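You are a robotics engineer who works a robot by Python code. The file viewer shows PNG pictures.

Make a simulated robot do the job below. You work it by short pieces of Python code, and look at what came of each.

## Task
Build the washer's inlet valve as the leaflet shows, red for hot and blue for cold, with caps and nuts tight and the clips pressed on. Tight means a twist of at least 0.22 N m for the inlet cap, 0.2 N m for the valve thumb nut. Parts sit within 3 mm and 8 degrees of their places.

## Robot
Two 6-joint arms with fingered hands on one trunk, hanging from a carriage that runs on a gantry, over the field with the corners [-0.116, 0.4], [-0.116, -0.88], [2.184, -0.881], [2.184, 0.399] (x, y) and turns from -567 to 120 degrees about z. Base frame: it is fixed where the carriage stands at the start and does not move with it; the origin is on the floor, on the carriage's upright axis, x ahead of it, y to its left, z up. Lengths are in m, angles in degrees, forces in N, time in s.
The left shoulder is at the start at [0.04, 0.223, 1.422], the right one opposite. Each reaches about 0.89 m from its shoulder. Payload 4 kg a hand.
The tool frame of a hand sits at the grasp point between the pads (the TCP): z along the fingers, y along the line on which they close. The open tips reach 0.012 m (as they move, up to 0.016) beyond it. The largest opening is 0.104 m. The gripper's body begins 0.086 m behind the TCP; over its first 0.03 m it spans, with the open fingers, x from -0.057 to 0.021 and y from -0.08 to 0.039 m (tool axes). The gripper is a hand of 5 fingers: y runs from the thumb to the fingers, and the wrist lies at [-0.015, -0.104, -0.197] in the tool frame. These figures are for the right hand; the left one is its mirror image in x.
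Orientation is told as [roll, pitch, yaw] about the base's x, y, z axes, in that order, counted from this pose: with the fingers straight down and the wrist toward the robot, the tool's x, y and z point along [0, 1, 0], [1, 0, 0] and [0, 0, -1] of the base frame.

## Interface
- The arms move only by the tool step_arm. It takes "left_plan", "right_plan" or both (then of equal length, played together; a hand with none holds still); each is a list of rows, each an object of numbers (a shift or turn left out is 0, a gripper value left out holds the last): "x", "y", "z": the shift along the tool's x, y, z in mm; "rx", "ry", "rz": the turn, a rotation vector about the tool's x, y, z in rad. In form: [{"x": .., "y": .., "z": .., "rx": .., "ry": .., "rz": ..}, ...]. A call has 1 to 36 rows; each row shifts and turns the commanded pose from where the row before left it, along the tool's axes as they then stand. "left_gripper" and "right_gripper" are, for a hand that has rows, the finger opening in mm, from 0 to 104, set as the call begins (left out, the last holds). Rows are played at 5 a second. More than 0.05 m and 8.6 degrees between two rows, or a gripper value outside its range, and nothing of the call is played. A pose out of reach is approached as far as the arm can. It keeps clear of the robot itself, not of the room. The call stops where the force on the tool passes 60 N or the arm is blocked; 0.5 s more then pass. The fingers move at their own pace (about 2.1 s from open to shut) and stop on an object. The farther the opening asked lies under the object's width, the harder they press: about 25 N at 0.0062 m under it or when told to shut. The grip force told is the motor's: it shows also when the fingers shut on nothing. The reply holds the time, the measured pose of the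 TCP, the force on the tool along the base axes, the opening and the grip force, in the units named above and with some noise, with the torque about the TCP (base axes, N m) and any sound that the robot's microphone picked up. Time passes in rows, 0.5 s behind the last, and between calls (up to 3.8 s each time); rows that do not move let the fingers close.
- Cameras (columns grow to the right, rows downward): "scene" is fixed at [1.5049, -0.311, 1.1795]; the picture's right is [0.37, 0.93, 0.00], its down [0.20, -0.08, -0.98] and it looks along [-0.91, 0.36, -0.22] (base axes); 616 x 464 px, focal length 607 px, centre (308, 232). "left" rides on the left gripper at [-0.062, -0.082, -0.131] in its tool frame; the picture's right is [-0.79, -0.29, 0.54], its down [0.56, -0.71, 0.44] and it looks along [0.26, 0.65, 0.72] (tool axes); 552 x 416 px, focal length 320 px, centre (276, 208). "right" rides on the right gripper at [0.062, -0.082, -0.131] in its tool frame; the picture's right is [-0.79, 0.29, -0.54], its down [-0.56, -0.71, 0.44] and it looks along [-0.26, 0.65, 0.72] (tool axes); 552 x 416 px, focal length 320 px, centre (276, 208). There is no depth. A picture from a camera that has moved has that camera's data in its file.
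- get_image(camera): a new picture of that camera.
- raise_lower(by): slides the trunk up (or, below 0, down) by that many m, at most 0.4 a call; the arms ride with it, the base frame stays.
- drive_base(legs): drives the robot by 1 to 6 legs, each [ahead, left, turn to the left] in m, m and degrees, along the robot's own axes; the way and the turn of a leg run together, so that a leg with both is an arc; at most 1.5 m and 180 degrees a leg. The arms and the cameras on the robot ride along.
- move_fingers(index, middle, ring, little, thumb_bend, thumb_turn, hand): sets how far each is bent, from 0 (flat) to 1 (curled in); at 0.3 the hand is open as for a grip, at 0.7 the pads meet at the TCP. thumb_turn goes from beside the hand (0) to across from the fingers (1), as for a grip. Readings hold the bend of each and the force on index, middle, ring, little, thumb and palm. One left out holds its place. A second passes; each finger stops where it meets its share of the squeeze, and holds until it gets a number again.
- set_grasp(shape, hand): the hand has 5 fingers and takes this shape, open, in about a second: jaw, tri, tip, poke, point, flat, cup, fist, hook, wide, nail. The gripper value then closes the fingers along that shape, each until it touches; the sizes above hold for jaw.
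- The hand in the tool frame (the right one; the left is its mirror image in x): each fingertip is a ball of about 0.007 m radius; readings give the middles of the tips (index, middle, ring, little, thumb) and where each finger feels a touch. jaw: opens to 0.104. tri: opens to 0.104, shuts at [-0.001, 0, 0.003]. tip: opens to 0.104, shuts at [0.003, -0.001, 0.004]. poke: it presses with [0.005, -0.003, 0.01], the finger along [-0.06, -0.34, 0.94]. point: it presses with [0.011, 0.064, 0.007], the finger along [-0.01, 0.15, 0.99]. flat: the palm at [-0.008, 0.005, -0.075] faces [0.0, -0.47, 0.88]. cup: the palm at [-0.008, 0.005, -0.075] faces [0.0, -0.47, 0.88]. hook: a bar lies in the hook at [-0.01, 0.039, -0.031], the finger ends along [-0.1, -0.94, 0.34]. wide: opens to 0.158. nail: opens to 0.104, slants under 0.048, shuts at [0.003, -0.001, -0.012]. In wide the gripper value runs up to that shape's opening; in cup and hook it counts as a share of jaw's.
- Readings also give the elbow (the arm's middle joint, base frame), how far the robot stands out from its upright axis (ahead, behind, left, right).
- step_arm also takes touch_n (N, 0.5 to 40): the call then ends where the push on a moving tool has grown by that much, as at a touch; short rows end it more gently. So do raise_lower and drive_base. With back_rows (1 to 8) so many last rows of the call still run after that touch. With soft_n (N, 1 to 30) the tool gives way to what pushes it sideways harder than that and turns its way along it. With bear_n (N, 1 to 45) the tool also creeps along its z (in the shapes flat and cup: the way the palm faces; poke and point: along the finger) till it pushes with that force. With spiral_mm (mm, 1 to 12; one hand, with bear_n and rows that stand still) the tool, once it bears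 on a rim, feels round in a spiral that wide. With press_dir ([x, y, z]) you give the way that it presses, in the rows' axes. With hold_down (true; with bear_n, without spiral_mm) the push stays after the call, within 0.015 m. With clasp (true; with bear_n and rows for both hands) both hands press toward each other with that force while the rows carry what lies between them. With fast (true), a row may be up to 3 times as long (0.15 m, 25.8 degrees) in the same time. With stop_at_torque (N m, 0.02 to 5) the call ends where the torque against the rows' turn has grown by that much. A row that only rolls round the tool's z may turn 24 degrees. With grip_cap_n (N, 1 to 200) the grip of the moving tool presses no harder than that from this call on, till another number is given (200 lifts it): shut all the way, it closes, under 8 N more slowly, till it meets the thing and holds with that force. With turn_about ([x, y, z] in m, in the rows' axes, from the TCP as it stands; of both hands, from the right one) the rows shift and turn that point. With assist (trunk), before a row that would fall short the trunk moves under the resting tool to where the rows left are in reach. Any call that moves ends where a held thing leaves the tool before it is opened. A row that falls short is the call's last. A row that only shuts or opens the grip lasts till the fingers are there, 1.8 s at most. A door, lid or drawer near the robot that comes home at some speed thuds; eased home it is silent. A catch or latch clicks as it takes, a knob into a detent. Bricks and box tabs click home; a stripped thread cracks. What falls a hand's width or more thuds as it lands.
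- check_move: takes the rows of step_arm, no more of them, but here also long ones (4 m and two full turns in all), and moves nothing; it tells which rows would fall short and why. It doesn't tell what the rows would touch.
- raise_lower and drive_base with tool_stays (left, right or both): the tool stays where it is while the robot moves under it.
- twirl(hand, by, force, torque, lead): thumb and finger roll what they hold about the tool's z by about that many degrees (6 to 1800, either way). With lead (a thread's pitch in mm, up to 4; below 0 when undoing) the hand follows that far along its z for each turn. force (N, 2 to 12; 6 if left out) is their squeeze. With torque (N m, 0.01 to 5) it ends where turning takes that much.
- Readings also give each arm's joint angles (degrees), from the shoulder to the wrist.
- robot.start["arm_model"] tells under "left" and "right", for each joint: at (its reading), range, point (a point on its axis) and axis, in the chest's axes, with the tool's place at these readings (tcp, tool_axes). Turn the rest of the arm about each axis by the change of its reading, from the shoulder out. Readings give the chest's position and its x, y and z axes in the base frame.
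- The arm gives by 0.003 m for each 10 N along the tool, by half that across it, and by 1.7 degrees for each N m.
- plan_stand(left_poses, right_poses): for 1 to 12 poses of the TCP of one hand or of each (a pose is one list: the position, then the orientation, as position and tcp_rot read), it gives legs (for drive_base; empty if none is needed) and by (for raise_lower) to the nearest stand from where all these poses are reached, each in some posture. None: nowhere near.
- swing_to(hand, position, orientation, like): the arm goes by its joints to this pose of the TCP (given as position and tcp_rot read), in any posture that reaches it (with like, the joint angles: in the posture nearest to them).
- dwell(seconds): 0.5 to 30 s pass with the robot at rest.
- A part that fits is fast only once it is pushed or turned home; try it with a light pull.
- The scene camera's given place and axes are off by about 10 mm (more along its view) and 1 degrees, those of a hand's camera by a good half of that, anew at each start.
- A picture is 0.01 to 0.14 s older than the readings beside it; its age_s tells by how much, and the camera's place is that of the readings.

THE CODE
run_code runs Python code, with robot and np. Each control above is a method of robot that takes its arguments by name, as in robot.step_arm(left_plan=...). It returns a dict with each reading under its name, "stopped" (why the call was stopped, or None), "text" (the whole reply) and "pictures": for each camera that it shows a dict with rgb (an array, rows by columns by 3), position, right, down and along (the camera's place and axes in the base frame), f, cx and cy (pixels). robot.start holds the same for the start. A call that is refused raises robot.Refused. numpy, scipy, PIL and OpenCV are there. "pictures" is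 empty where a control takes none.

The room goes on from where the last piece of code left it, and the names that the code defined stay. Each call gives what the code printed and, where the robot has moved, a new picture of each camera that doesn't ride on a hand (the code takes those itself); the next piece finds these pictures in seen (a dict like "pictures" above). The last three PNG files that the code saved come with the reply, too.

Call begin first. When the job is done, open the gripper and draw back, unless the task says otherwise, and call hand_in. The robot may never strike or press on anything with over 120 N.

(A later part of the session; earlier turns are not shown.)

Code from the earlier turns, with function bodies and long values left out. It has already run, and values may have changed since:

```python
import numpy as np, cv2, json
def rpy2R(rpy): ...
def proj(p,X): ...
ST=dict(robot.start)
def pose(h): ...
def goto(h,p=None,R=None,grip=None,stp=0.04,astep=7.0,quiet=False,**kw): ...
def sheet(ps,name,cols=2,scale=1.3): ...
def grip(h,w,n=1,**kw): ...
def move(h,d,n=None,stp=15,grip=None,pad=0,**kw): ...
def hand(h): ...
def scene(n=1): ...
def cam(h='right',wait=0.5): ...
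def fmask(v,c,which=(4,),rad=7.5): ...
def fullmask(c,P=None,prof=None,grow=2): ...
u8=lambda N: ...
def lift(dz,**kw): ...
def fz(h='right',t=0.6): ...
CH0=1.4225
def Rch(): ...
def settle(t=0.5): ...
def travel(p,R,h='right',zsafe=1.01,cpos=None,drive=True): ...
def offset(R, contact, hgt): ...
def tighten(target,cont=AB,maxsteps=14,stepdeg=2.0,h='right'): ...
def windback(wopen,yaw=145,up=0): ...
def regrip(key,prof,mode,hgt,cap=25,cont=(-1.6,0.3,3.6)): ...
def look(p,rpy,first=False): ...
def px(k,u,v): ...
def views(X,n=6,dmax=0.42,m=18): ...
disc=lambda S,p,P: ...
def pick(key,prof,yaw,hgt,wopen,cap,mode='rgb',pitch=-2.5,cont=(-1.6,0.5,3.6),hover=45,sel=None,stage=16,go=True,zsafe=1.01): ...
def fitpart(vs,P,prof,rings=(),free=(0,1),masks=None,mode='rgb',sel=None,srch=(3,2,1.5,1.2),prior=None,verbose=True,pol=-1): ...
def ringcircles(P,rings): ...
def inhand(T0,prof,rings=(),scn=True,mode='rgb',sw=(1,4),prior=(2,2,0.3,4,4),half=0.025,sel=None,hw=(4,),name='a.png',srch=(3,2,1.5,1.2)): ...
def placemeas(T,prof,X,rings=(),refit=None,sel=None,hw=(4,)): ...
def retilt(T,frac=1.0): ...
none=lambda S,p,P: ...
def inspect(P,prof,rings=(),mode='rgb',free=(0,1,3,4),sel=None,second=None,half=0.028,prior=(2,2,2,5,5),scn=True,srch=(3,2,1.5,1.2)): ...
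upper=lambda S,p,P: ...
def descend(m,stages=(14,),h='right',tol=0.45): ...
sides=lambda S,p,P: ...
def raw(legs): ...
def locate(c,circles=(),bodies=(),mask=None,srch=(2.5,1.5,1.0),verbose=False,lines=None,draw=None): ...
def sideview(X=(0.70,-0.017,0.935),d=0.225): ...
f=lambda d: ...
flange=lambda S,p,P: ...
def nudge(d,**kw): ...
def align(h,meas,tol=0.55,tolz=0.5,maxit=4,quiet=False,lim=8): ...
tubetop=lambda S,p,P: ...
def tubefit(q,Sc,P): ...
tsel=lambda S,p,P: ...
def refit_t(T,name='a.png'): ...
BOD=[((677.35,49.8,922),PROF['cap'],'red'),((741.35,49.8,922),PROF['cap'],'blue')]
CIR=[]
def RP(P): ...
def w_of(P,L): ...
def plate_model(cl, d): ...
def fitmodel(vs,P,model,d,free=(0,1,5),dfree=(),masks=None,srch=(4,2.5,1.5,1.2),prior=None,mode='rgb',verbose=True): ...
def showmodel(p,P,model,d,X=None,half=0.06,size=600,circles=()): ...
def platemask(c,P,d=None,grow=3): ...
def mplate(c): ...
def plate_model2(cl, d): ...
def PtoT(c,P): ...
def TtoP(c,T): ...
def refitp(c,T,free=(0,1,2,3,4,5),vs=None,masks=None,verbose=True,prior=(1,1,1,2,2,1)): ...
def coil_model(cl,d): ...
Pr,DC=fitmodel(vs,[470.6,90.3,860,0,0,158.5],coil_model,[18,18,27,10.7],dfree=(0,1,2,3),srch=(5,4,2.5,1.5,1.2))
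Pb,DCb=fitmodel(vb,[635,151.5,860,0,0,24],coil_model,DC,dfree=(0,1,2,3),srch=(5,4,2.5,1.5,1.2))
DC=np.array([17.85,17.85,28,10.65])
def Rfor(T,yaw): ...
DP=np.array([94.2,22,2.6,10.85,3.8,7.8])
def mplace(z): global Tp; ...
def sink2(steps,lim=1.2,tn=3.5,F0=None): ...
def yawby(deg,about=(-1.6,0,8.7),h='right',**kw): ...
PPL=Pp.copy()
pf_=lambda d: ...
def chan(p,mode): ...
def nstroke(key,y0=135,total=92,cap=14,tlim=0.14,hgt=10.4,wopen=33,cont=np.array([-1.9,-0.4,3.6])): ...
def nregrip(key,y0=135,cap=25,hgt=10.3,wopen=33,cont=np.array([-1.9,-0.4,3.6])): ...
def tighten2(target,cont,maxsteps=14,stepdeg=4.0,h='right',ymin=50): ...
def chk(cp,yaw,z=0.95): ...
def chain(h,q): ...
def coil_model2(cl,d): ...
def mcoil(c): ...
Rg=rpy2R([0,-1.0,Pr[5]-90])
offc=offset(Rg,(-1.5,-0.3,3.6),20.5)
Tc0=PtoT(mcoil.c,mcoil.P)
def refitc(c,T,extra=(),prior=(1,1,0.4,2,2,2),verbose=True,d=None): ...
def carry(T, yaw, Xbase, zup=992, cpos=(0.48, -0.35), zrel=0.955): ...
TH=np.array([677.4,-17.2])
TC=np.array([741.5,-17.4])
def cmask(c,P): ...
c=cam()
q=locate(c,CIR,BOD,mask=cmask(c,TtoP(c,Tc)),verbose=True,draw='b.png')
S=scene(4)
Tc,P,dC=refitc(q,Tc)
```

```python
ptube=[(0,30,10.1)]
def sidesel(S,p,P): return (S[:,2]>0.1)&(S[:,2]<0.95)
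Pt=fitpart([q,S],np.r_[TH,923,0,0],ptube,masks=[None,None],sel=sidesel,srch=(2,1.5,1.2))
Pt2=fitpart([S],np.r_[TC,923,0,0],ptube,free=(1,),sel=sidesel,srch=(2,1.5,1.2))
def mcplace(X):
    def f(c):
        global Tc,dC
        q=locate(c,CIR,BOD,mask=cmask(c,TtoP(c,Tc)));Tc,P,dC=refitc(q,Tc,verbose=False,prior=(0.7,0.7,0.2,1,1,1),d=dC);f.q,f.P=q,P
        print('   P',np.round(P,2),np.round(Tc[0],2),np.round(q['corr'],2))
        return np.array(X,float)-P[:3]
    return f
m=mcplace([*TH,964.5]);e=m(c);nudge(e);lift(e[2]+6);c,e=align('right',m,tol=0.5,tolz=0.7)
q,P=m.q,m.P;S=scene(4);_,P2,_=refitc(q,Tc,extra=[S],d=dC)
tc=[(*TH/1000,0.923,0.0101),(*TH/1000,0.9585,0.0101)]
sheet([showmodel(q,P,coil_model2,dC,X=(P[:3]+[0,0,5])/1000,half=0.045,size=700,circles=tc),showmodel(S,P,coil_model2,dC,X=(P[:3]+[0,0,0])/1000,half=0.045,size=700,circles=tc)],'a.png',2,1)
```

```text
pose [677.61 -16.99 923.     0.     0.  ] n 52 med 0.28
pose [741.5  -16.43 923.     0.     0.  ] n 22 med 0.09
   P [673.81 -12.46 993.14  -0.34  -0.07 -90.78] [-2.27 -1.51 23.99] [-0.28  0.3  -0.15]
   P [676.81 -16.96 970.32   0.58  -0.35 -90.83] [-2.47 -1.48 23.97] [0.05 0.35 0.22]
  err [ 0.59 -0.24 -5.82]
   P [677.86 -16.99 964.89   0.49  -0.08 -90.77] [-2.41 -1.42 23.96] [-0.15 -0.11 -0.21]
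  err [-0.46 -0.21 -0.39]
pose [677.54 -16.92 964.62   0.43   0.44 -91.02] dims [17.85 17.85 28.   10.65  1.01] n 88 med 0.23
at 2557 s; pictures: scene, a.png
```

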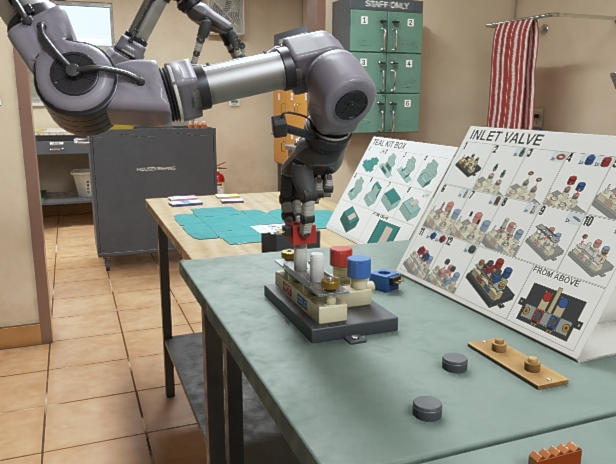

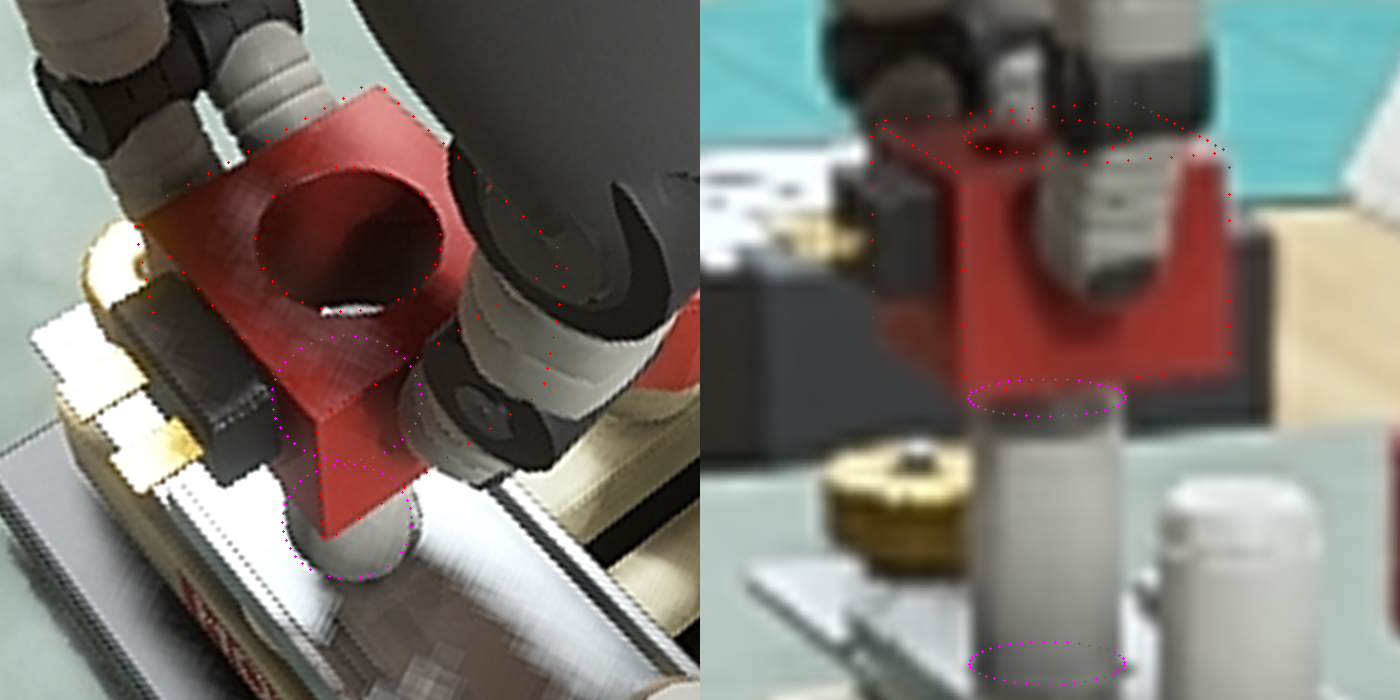

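```python
F0=fz('right',1.0);print(F0)
ok=sink2([-2,-1.5,-1.5,-1.5,-2,-3,-5,-5,-5,-5,-4,-2.5,-1.5,-1,-0.8,-0.8,-0.8,-0.8],F0=F0,lim=1.5)
c=cam();e=m(c);q,P=m.q,m.P;S=scene(4);hand('right')
sheet([showmodel(q,P,coil_model2,dC,X=(P[:3]+[0,0,12])/1000,half=0.05,size=700),showmodel(S,P,coil_model2,dC,X=(P[:3]+[0,0,12])/1000,half=0.05,size=700)],'a.png',2,1)
```

```text
[ 0.02  0.09 -0.75]
-2 None [0.6754, -0.0191, 0.9864] [-0.01 -0.34 -0.12] [3.0, 6.0, 0.0, 0.1, 8.9, 0.0] [-0.01, 0.0, 0.0]
-1.5 None [0.6772, -0.0198, 0.9858] [-0.15  0.15  0.13] [3.0, 6.0, 0.0, 0.0, 8.8, 0.0] [-0.02, -0.02, 0.01]
-1.5 None [0.6767, -0.0196, 0.9853] [0.06 0.09 0.04] [2.9, 5.9, 0.0, 0.0, 8.8, 0.0] [0.0, -0.02, 0.0]
-1.5 None [0.6764, -0.0193, 0.9828] [ 0.51  0.13 -0.2 ] [2.9, 6.0, 0.1, 0.0, 8.7, 0.0] [0.0, 0.0, 0.03]
-2 None [0.6764, -0.0187, 0.9801] [-0.17 -0.06 -0.2 ] [2.8, 5.9, 0.0, 0.1, 8.8, 0.0] [0.01, 0.02, 0.01]
-3 None [0.6761, -0.0197, 0.9774] [-0.18  0.27 -0.04] [3.0, 5.2, 0.0, 0.0, 8.4, 0.0] [0.01, 0.0, 0.0]
-5 None [0.6767, -0.0188, 0.9723] [-0.13 -0.12  0.31] [3.0, 5.2, 0.1, 0.1, 8.4, 0.0] [-0.02, -0.06, 0.01]
-5 None [0.6753, -0.0176, 0.9685] [-0.06 -0.04 -0.22] [3.0, 5.3, 0.1, 0.1, 8.5, 0.0] [-0.01, -0.01, 0.01]
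-5 None [0.6762, -0.0192, 0.9624] [ 0.01 -0.11  0.  ] [3.0, 5.4, 0.0, 0.1, 8.4, 0.0] [-0.01, 0.01, -0.04]
-5 None [0.6761, -0.0203, 0.9585] [-0.08 -0.79 -0.24] [3.1, 5.4, 0.1, 0.0, 8.4, 0.0] [0.02, 0.0, -0.02]
-4 None [0.6764, -0.0192, 0.9539] [-0.28 -0.08 -0.34] [3.0, 6.1, 0.0, 0.0, 9.1, 0.0] [0.04, 0.03, 0.0]
-2.5 None [0.676, -0.0186, 0.9509] [-0.42  0.09  2.28] [3.4, 6.1, 0.0, 0.1, 9.3, 0.1] [-0.03, -0.03, -0.02]
   P [677.45 -16.9  927.32  -1.7    0.34 -91.47] [-2.3  -1.42 23.96] [ 0.2   0.14 -0.32]
right w 0.0324 g 10.4 ff [3.4, 6.2, 0.0, 0.0, 9.2, 0.0] tips [[6.6, 21.9, 3.7], [-9.8, 20.8, 3.2], [0.0, -24.7, 3.7]] F [-0.1, 0.9, 1.9] stop None ['right_touch: [[0.0084, 0.0174, 0.0031], [-0.0102, 0.0152, 0.0022], -, -, [0.0003, -0.0199, 0.0032]]']
at 2575 s; pictures: scene, a.png
```

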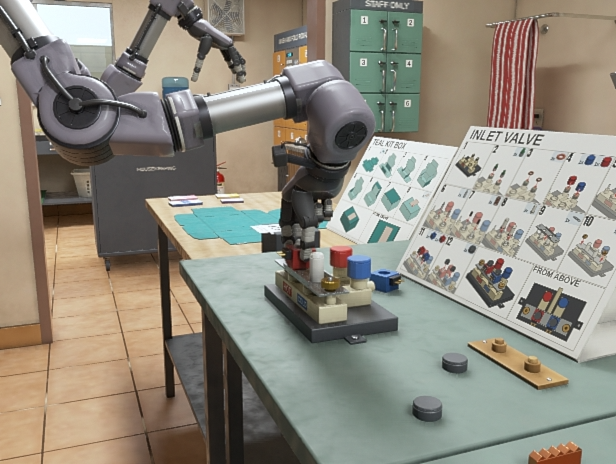

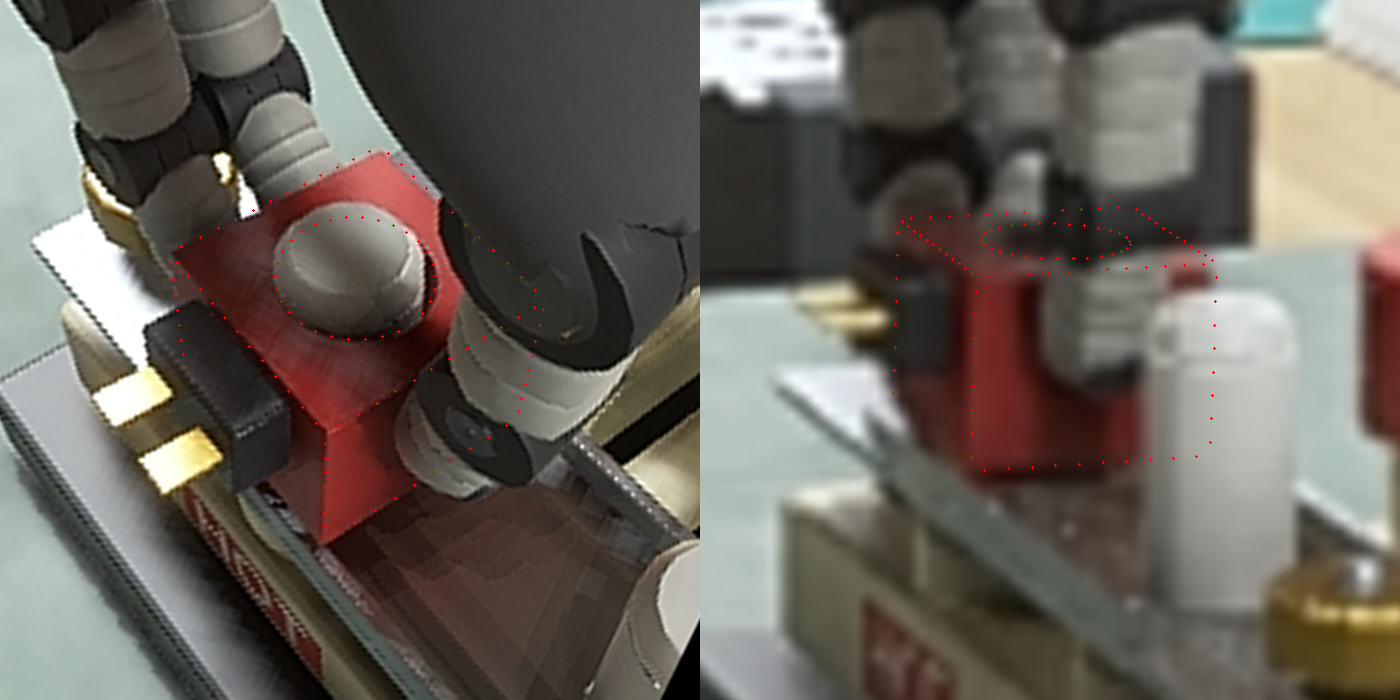

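```python
lift(2);r=yawby(1.3,about=Tc[0]);settle();c=cam();e=m(c);print(fz('right')-F0)
ok=sink2([-1.2,-0.8,-0.8,-0.8,-0.8,-0.8,-0.8,-0.8,-0.8,-0.8],F0=F0,lim=2.0)
c=cam();e=m(c);q,P=m.q,m.P;S=scene(4);hand('right')
sheet([showmodel(q,P,coil_model2,dC,X=(P[:3]+[0,0,12])/1000,half=0.05,size=700),showmodel(S,P,coil_model2,dC,X=(P[:3]+[0,0,12])/1000,half=0.05,size=700)],'a.png',2,1)
```

```text
P [677.5  -17.69 928.65  -0.65   0.62 -89.65] [-2.01 -1.73 24.02] [-0.26  0.26 -0.72]
[-0.17  0.07  0.25]
-1.2 None [0.676, -0.0194, 0.9529] [0.11 0.73 1.88] [3.2, 5.2, 0.1, 0.0, 8.5, 0.0] [0.03, 0.02, -0.01]
-0.8 None [0.6752, -0.0192, 0.9522] [-0.07  0.9   1.83] [3.3, 5.1, 0.1, 0.1, 8.6, 0.0] [-0.04, 0.04, 0.01]
-0.8 None [0.6752, -0.0192, 0.9522] [-0.19  0.63  2.16] [3.3, 5.1, 0.0, 0.0, 8.5, 0.0] [-0.03, -0.01, -0.02]
   P [677.5  -17.44 927.27  -2.39   0.53 -90.13] [-1.77 -1.55 24.03] [ 0.22 -0.27 -0.39]
right w 0.0313 g 10.6 ff [3.3, 5.2, 0.1, 0.0, 8.4, 0.1] tips [[7.7, 21.8, 3.9], [-9.8, 20.8, 3.2], [0.0, -24.7, 3.7]] F [0.0, 0.5, 1.3] stop None ['right_touch: [[0.0083, 0.0168, 0.0036], [-0.0098, 0.0163, 0.0025], -, -, [0.0, -0.0186, 0.003]]']
at 2582 s; pictures: scene, a.png
```

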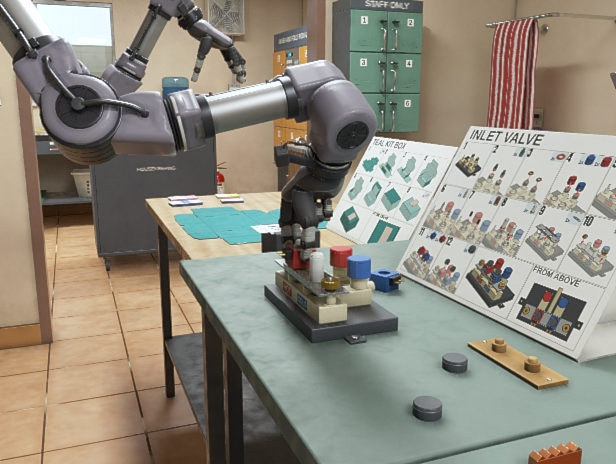

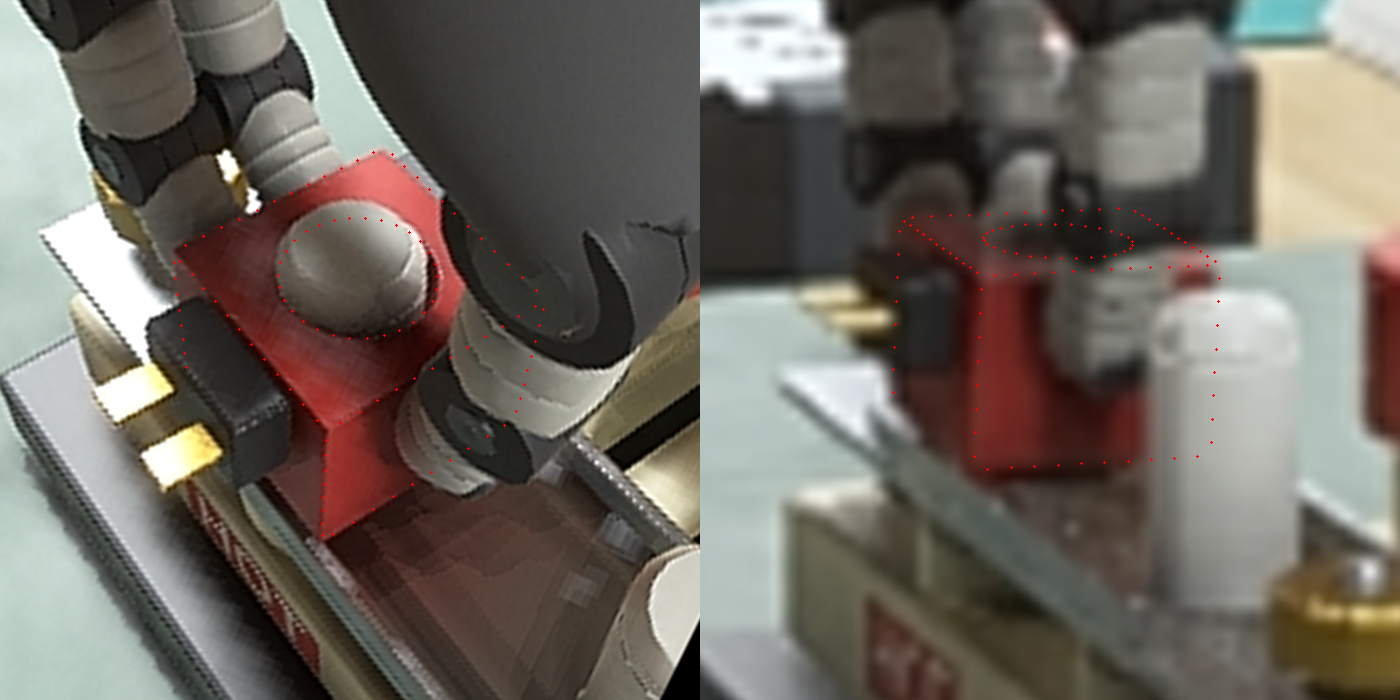

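```python
lift(2);nudge([0,1,0]);c=cam();e=m(c);print(fz('right')-F0)
if m.P[1]<-16.7: nudge([0,1,0]);c=cam();e=m(c);print(fz('right')-F0)
ok=sink2([-1.2,-0.8,-0.8,-0.8,-0.8,-0.8,-0.8,-0.8,-0.8,-0.8],F0=F0,lim=2.0)
c=cam();e=m(c);q,P=m.q,m.P;S=scene(4);hand('right')
sheet([showmodel(q,P,coil_model2,dC,X=(P[:3]+[0,0,12])/1000,half=0.05,size=700),showmodel(S,P,coil_model2,dC,X=(P[:3]+[0,0,12])/1000,half=0.05,size=700)],'a.png',2,1)
```

```text
P [677.75 -16.73 927.87  -1.15   0.24 -89.87] [-1.86 -1.83 24.05] [-0.62  0.49 -0.84]
[-0.12 -0.02  0.13]
   P [677.69 -16.39 927.54  -0.72   0.23 -90.29] [-1.7  -1.76 24.06] [-0.39  0.57 -0.23]
[-0.05 -0.78  0.28]
-1.2 None [0.675, -0.0181, 0.951] [-0.18 -0.43  0.1 ] [2.9, 5.2, 0.0, 0.1, 8.3, 0.0] [0.0, -0.01, 0.03]
-0.8 None [0.676, -0.019, 0.9501] [ 0.26 -1.04 -0.07] [2.7, 6.2, 0.1, 0.0, 8.8, 0.0] [-0.01, 0.02, 0.03]
-0.8 None [0.6753, -0.0184, 0.9496] [-0.07 -0.7  -0.12] [2.8, 5.7, 0.0, 0.1, 8.4, 0.0] [-0.01, 0.0, 0.0]
-0.8 None [0.6756, -0.018, 0.9486] [-0.09  0.   -0.12] [2.8, 5.6, 0.0, 0.0, 8.4, 0.0] [-0.03, -0.01, 0.03]
-0.8 None [0.6755, -0.0174, 0.9478] [-0.07  0.18 -0.23] [2.8, 5.6, 0.0, 0.1, 8.4, 0.1] [0.0, -0.03, 0.02]
-0.8 None [0.6756, -0.0175, 0.9478] [-0.07 -0.6  -0.25] [2.7, 6.0, 0.1, 0.1, 8.7, 0.1] [-0.04, -0.02, 0.01]
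-0.8 None [0.6759, -0.0179, 0.9471] [ 0.09 -0.48  1.55] [2.8, 6.2, 0.0, 0.0, 9.1, 0.0] [0.0, 0.0, 0.03]
-0.8 None [0.676, -0.0179, 0.947] [-0.89 -0.73  2.92] [3.0, 6.3, 0.0, 0.0, 9.1, 0.0] [0.04, 0.01, 0.02]
   P [677.55 -16.34 922.43  -0.89   0.55 -89.85] [-2.28 -1.29 24.02] [-0.35  0.19 -0.65]
right w 0.0318 g 10.2 ff [3.0, 6.4, 0.0, 0.1, 9.1, 0.0] tips [[7.9, 22.3, 3.9], [-10.6, 21.3, 2.7], [0.4, -25.5, 3.1]] F [0.2, -1.3, 2.2] stop None ['right_touch: [[0.0083, 0.0179, 0.0043], [-0.01, 0.0172, 0.0029], -, -, [0.0006, -0.0192, 0.0031]]']
at 2597 s; pictures: scene, a.png
```

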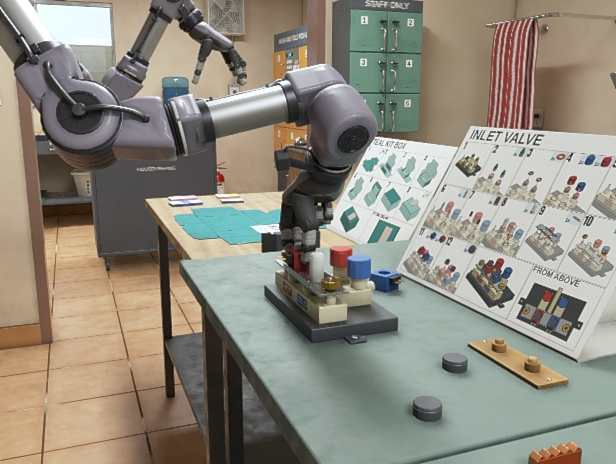

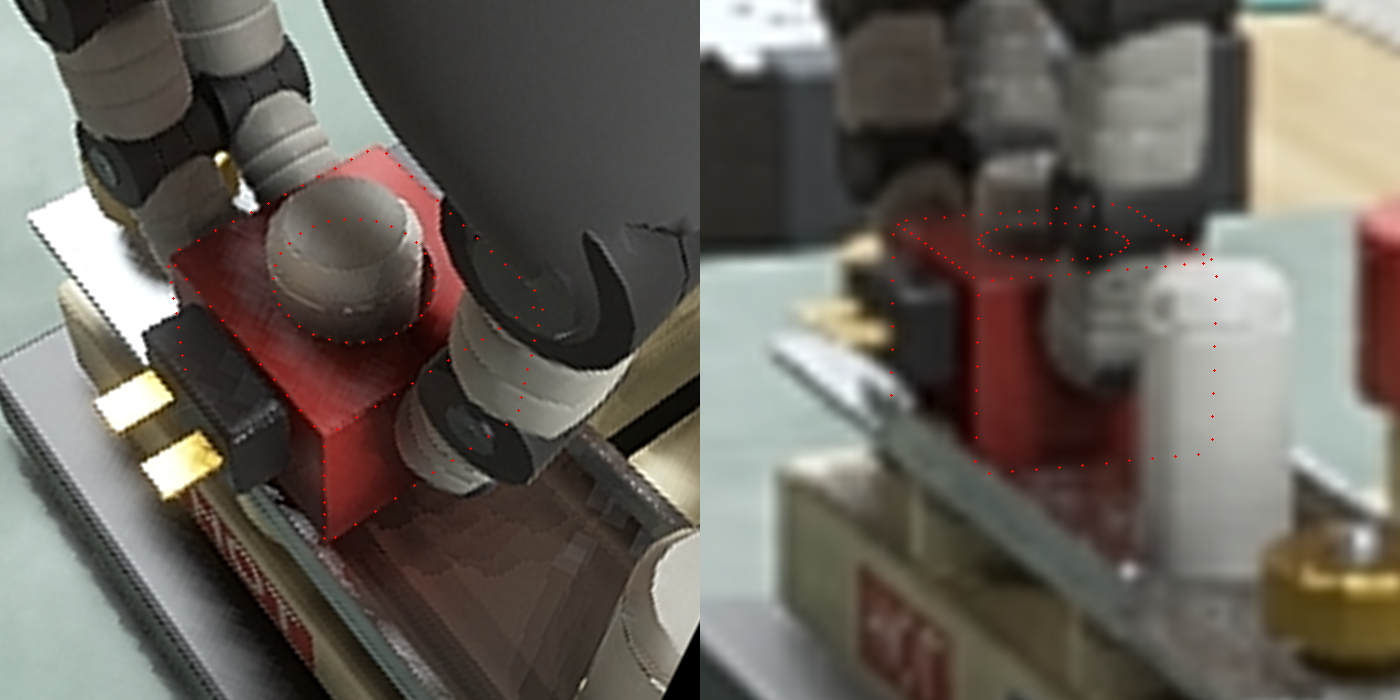

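```python
PRED=m.P.copy()
grip('right',42,4);hand('right');r=lift(50,touch_n=4);print(r['stopped'])
c=cam();q=locate(c,CIR,BOD,mask=cmask(c,PRED));S=scene(4)
PRED=fitmodel([q],PRED,coil_model,DC,free=(0,1,2,5),masks=[fullmask(q)],srch=(3,2,1.5))
ims=[showmodel(q,PRED,coil_model,DC,X=(PRED[:3]+[0,0,12])/1000,half=0.05,size=550),showmodel(S,PRED,coil_model,DC,X=(PRED[:3]+[0,0,12])/1000,half=0.05,size=550)]
lift(25);settle();Rg=rpy2R([0,-1.0,Pb[5]+90]);goto('right',pose('right')[0],Rg)
grip('right',48,2)
offc=offset(Rg,(-1.5,-0.3,3.6),20.5)
travel((Pb[:3]-Rg@offc+[0,0,60])/1000,Rg,zsafe=1.03,cpos=(0.48,-0.35))
mcoil.P=Pb.copy();c=cam();print(mcoil(c))
sheet(ims+[showmodel(c,mcoil.P,coil_model,DC,X=np.r_[Pb[:2],875]/1000,half=0.045,size=550)],'a.png',3,1)
sheet([c],'b.png',1,1.3)
```

```text
right w 0.0423 g 0.1 ff [0.0, 0.0, 0.0, 0.0, 0.0, 0.1] tips [[8.4, 27.9, 4.1], [-10.4, 28.3, 3.8], [0.2, -28.8, 3.2]] F [0.6, -0.2, -0.1] stop None []
None
pose [676.95 -15.97 921.37  -0.89   0.55 -90.  ]  n 80 med 0.18
right t 2606.9 p [0.6765, -0.0178, 1.0214] rot [0.0, -1.1, 114.6] F [0.1, 0.0, -0.2] w 0.0425 g 0.1 stop None
right t 2615.5 p [0.6356, 0.1488, 0.944] rot [-0.1, -1.0, 115.1] F [1.0, 0.1, 0.1] w 0.0473 g 0.0 stop None
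  q [-0.1, 24.4, 0.0, 104.3, 37.6, -66.9, -20.2] chest [0.2883, -0.3315, 1.4248]
pose [636.76 149.28 860.     0.     0.    24.68]  n 115 med 0.12
[  0.0386   0.7224 -60.3266]
at 2616 s; pictures: scene, a.png, b.png
```

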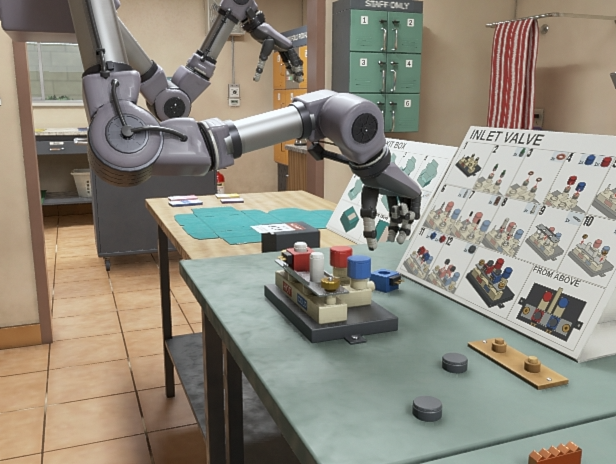

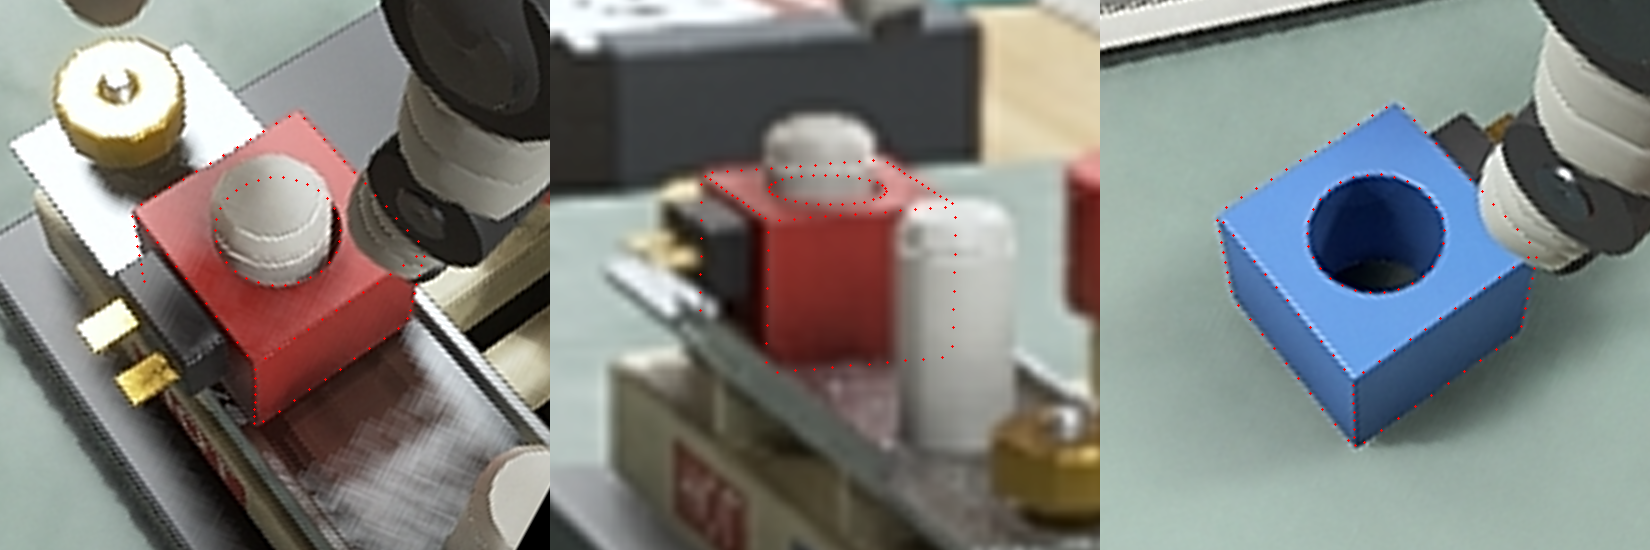

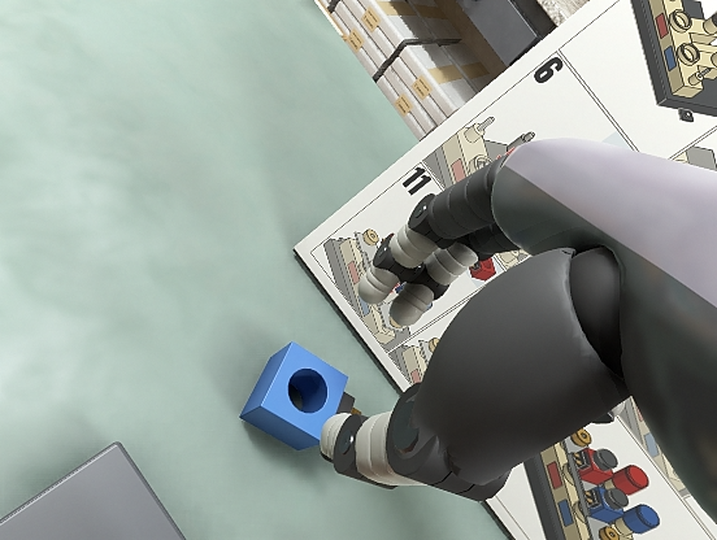

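```python
c,e=descend(mcoil,(16,));hand('right');Tc0=PtoT(mcoil.c,mcoil.P)
grip('right',0,7,grip_cap_n=10);hand('right')
move('right',[0,0,8],stp=2);lift(20);hand('right');print(fz('right'))
c=cam();Tc,P,dC=refitc(c,Tc0);print(Tc0[0],Tc[0])
sheet([showmodel(c,P,coil_model2,dC,X=(P[:3]+[0,0,14])/1000,half=0.04,size=700)],'a.png',1,1)
```

```text
pose [636.76 149.29 860.     0.     0.    24.69]  n 115 med 0.12
  stage [ -0.03   0.68 -60.33]
pose [636.45 148.63 860.     0.     0.    24.59]  n 106 med 0.12
  err [  0.09   1.16 -16.69]
pose [636.99 148.57 860.     0.     0.    24.44]  n 82 med 0.13
  err [ 0.03 -0.38  0.65]
pose [636.99 148.15 860.     0.     0.    24.45]  n 86 med 0.13
  err [ 0.07 -0.55 -0.06]
pose [637.18 148.29 860.     0.     0.    24.43]  n 85 med 0.13
  err [0.03 0.36 0.07]
right w 0.0473 g 0.1 ff [0.1, 0.1, 0.0, 0.0, 0.0, 0.0] tips [[7.6, 31.9, 3.4], [-10.2, 31.2, 4.0], [-1.2, -31.9, 3.3]] F [0.3, 0.3, -0.4] stop None []
right w 0.032 g 10.0 ff [5.0, 4.1, 0.1, 0.1, 9.2, 0.1] tips [[7.8, 23.4, 4.3], [-10.5, 23.1, 4.1], [-0.2, -22.7, 3.5]] F [-0.6, -0.2, -0.2] stop None ['right_touch: [[0.0079, 0.018, 0.0039], [-0.0104, 0.0179, 0.0046], -, -, [-0.0006, -0.0179, 0.0025]]']
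right w 0.032 g 9.9 ff [5.0, 4.1, 0.0, 0.1, 9.1, 0.0] tips [[7.8, 23.4, 4.3], [-10.5, 23.1, 4.1], [-0.2, -22.7, 3.5]] F [0.7, 0.3, -0.9] stop None ['right_touch: [[0.0081, 0.0184, 0.004], [-0.0101, 0.018, 0.0047], -, -, [-0.0013, -0.018, 0.0034]]']
[-0.24 -0.5  -0.83]
pose [635.75 147.71 888.51   0.21   0.33  24.77] dims [17.85 17.85 28.   10.65  0.99] n 68 med 0.08
[-1.6807 -0.3484 24.0301] [-1.8259 -0.157  24.1817]
at 2631 s; pictures: scene, a.png
```

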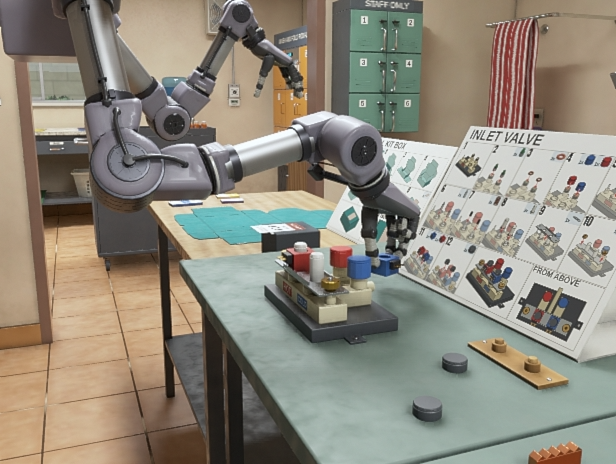

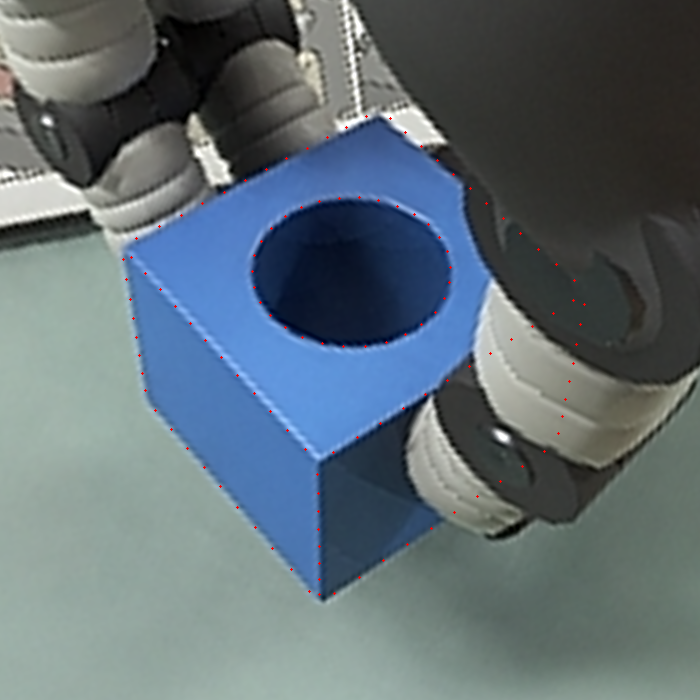

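```python
TC=np.array([741.6,-16.8])
carry(Tc,-90,np.r_[TC,990])
def cmask(c,P):
    m=platemask(c,PPL)
    for Q in (P,PRED):
        L=np.array([[x,y,z] for x in(-18,38) for y in(-18,18) for z in(0,28)])
        k=np.zeros_like(m);cv2.fillPoly(k,[cv2.convexHull(proj(c,w_of(Q,L)).astype(np.int32))],255);m[cv2.dilate(k,np.ones((7,7),np.uint8))>0]=0
    return m
c=cam();q=locate(c,CIR,BOD,mask=cmask(c,TtoP(c,Tc)),verbose=True,draw='b.png');S=scene(4)
Tc,P,dC=refitc(q,Tc);_,P2,_=refitc(q,Tc,extra=[S],d=dC)
tc=[(*TC/1000,0.923,0.0101),(*TC/1000,0.9585,0.0101)]
sheet([showmodel(q,P,coil_model2,dC,X=(P[:3]+[0,0,-15])/1000,half=0.06,size=700,circles=tc),showmodel(S,P,coil_model2,dC,X=(P[:3]+[0,0,-15])/1000,half=0.06,size=700,circles=tc)],'a.png',2,1)
```

```text
right t 2641.1 p [0.6411, 0.1499, 1.0162] rot [0.0, -0.8, 0.1] F [-0.1, -0.3, -1.3] w 0.0324 g 10.1 stop None
None [15.2, -3.7, 0.0, 82.9, -41.6, -96.6, 85.2] [0.3877, -0.5022, 1.4828]
right w 0.0331 g 10.2 ff [4.5, 4.6, 0.0, 0.0, 9.2, 0.1] tips [[7.5, 23.3, 2.8], [-10.5, 23.1, 3.6], [-1.0, -22.2, 3.4]] F [-0.3, 0.9, -0.4] stop None ['right_touch: [[0.0089, 0.0181, 0.0028], [-0.0099, 0.0175, 0.0028], -, -, [-0.0012, -0.0176, 0.0024]]']
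corr [0.1  0.13 0.02] rot [-0.053  0.064  0.018] edges 105 med 0.25 leaf 0
pose [743.41 -26.28 990.79  -0.83  -0.7  -89.75] dims [17.85 17.85 28.   10.65  1.  ] n 66 med 0.14
pose [743.58 -26.34 990.57  -0.74  -0.77 -89.68] dims [17.85 17.85 28.   10.65  1.  ] n 99 med 0.13
at 2644 s; pictures: scene, b.png, a.png
```

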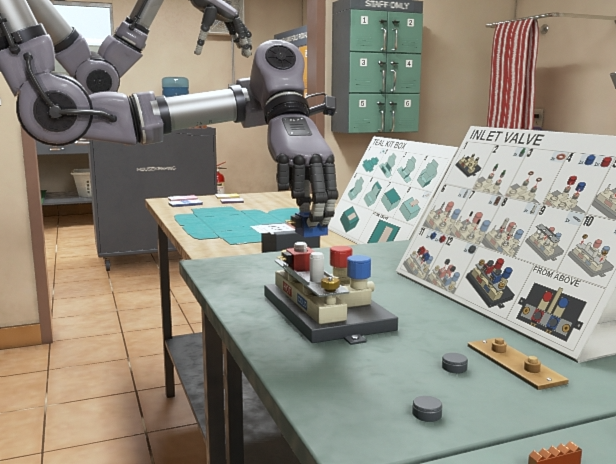

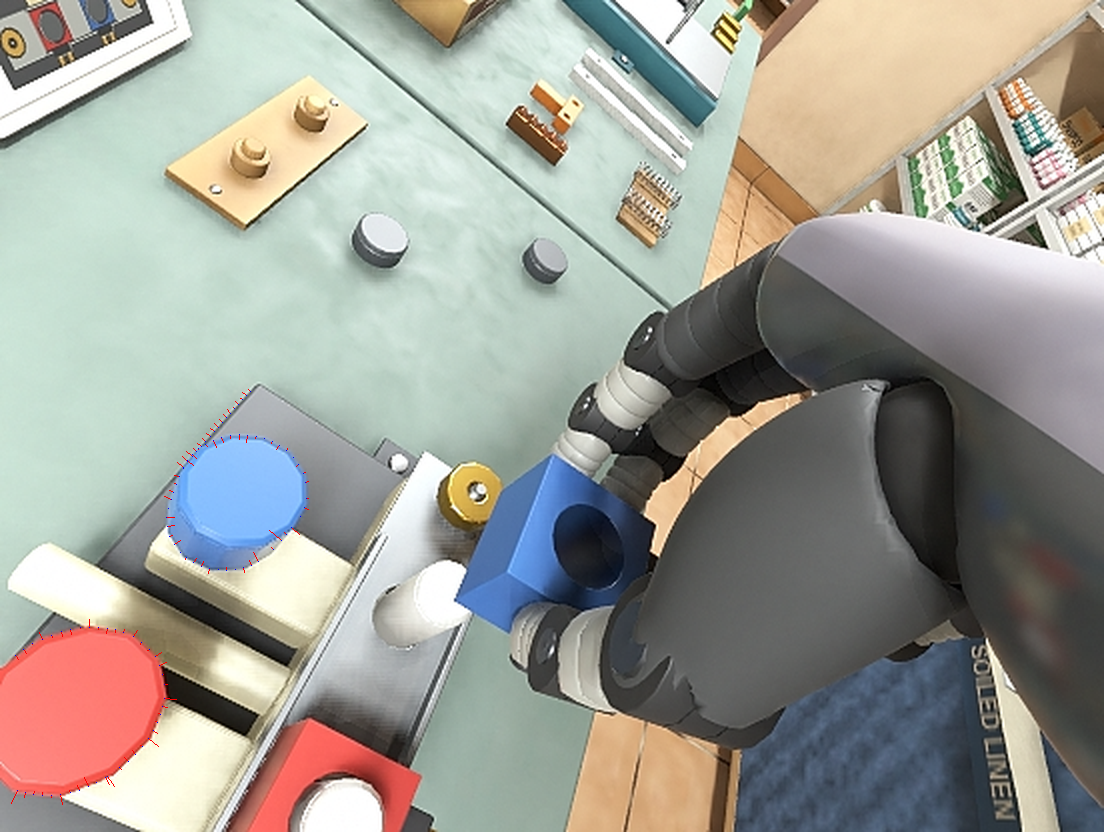

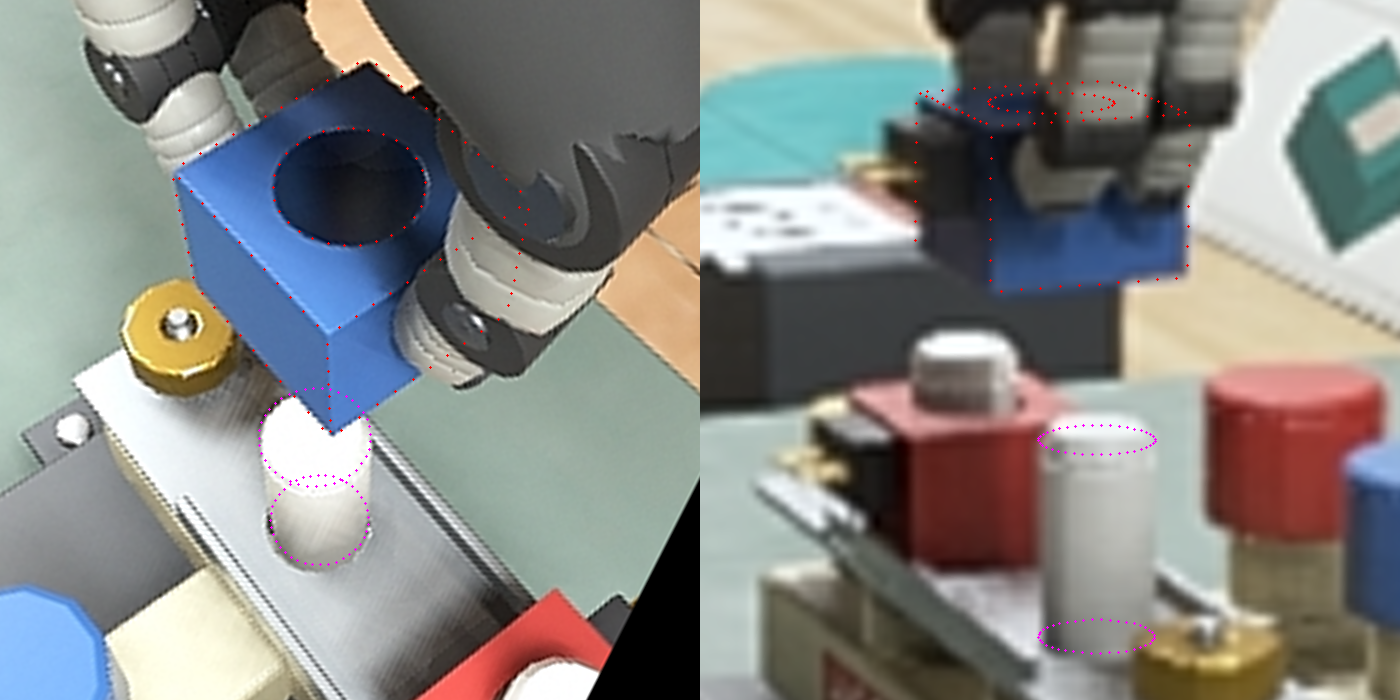

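```python
Pt=fitpart([q,S],np.r_[TC,923,0,0],ptube,masks=[None,None],sel=sidesel,srch=(2,1.5,1.2))
Pq=fitmodel([q],PPL,plate_model,DP,free=(0,1,5),masks=[fullmask(q)],srch=(2.5,1.5,1.2),prior=(1,1,1,1,1,0.5))
m=mcplace([*Pt[:2],964.5]);e=m(c);nudge(e);lift(e[2]+6);c,e=align('right',m,tol=0.5,tolz=0.7)
q,P=m.q,m.P;S=scene(4);_,P2,_=refitc(q,Tc,extra=[S],d=dC)
tc=[(*Pt[:2]/1000,0.923,0.0101),(*Pt[:2]/1000,0.9585,0.0101)]
sheet([showmodel(q,P,coil_model2,dC,X=(P[:3]+[0,0,5])/1000,half=0.045,size=700,circles=tc),showmodel(S,P,coil_model2,dC,X=(P[:3]+[0,0,0])/1000,half=0.045,size=700,circles=tc)],'a.png',2,1)
```

```text
pose [741.83 -16.84 923.     0.     0.  ] n 52 med 0.07
pose [709.51 -17.87 919.57   0.06  -0.17   0.74]  n 77 med 0.36
   P [743.43 -26.28 990.76  -0.78  -0.68 -89.74] [-2.61  0.21 24.24] [0.1  0.13 0.02]
   P [741.19 -15.63 970.47  -1.1   -0.7  -91.55] [-1.91 -0.   24.3 ] [0.42 0.2  0.13]
  err [ 0.64 -1.21 -5.97]
   P [742.08 -16.27 964.35  -0.98  -0.82 -90.54] [-2.39  0.   24.32] [ 0.9   0.39 -0.07]
  err [-0.24 -0.57  0.15]
   P [742.16 -17.26 964.38  -1.08  -0.87 -90.42] [-2.44  0.06 24.33] [ 0.51  0.21 -0.35]
  err [-0.33  0.42  0.12]
pose [742.35 -17.32 964.09  -0.94  -0.87 -90.4 ] dims [17.85 17.85 28.   10.65  1.  ] n 102 med 0.12
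at 2649 s; pictures: scene, a.png
```

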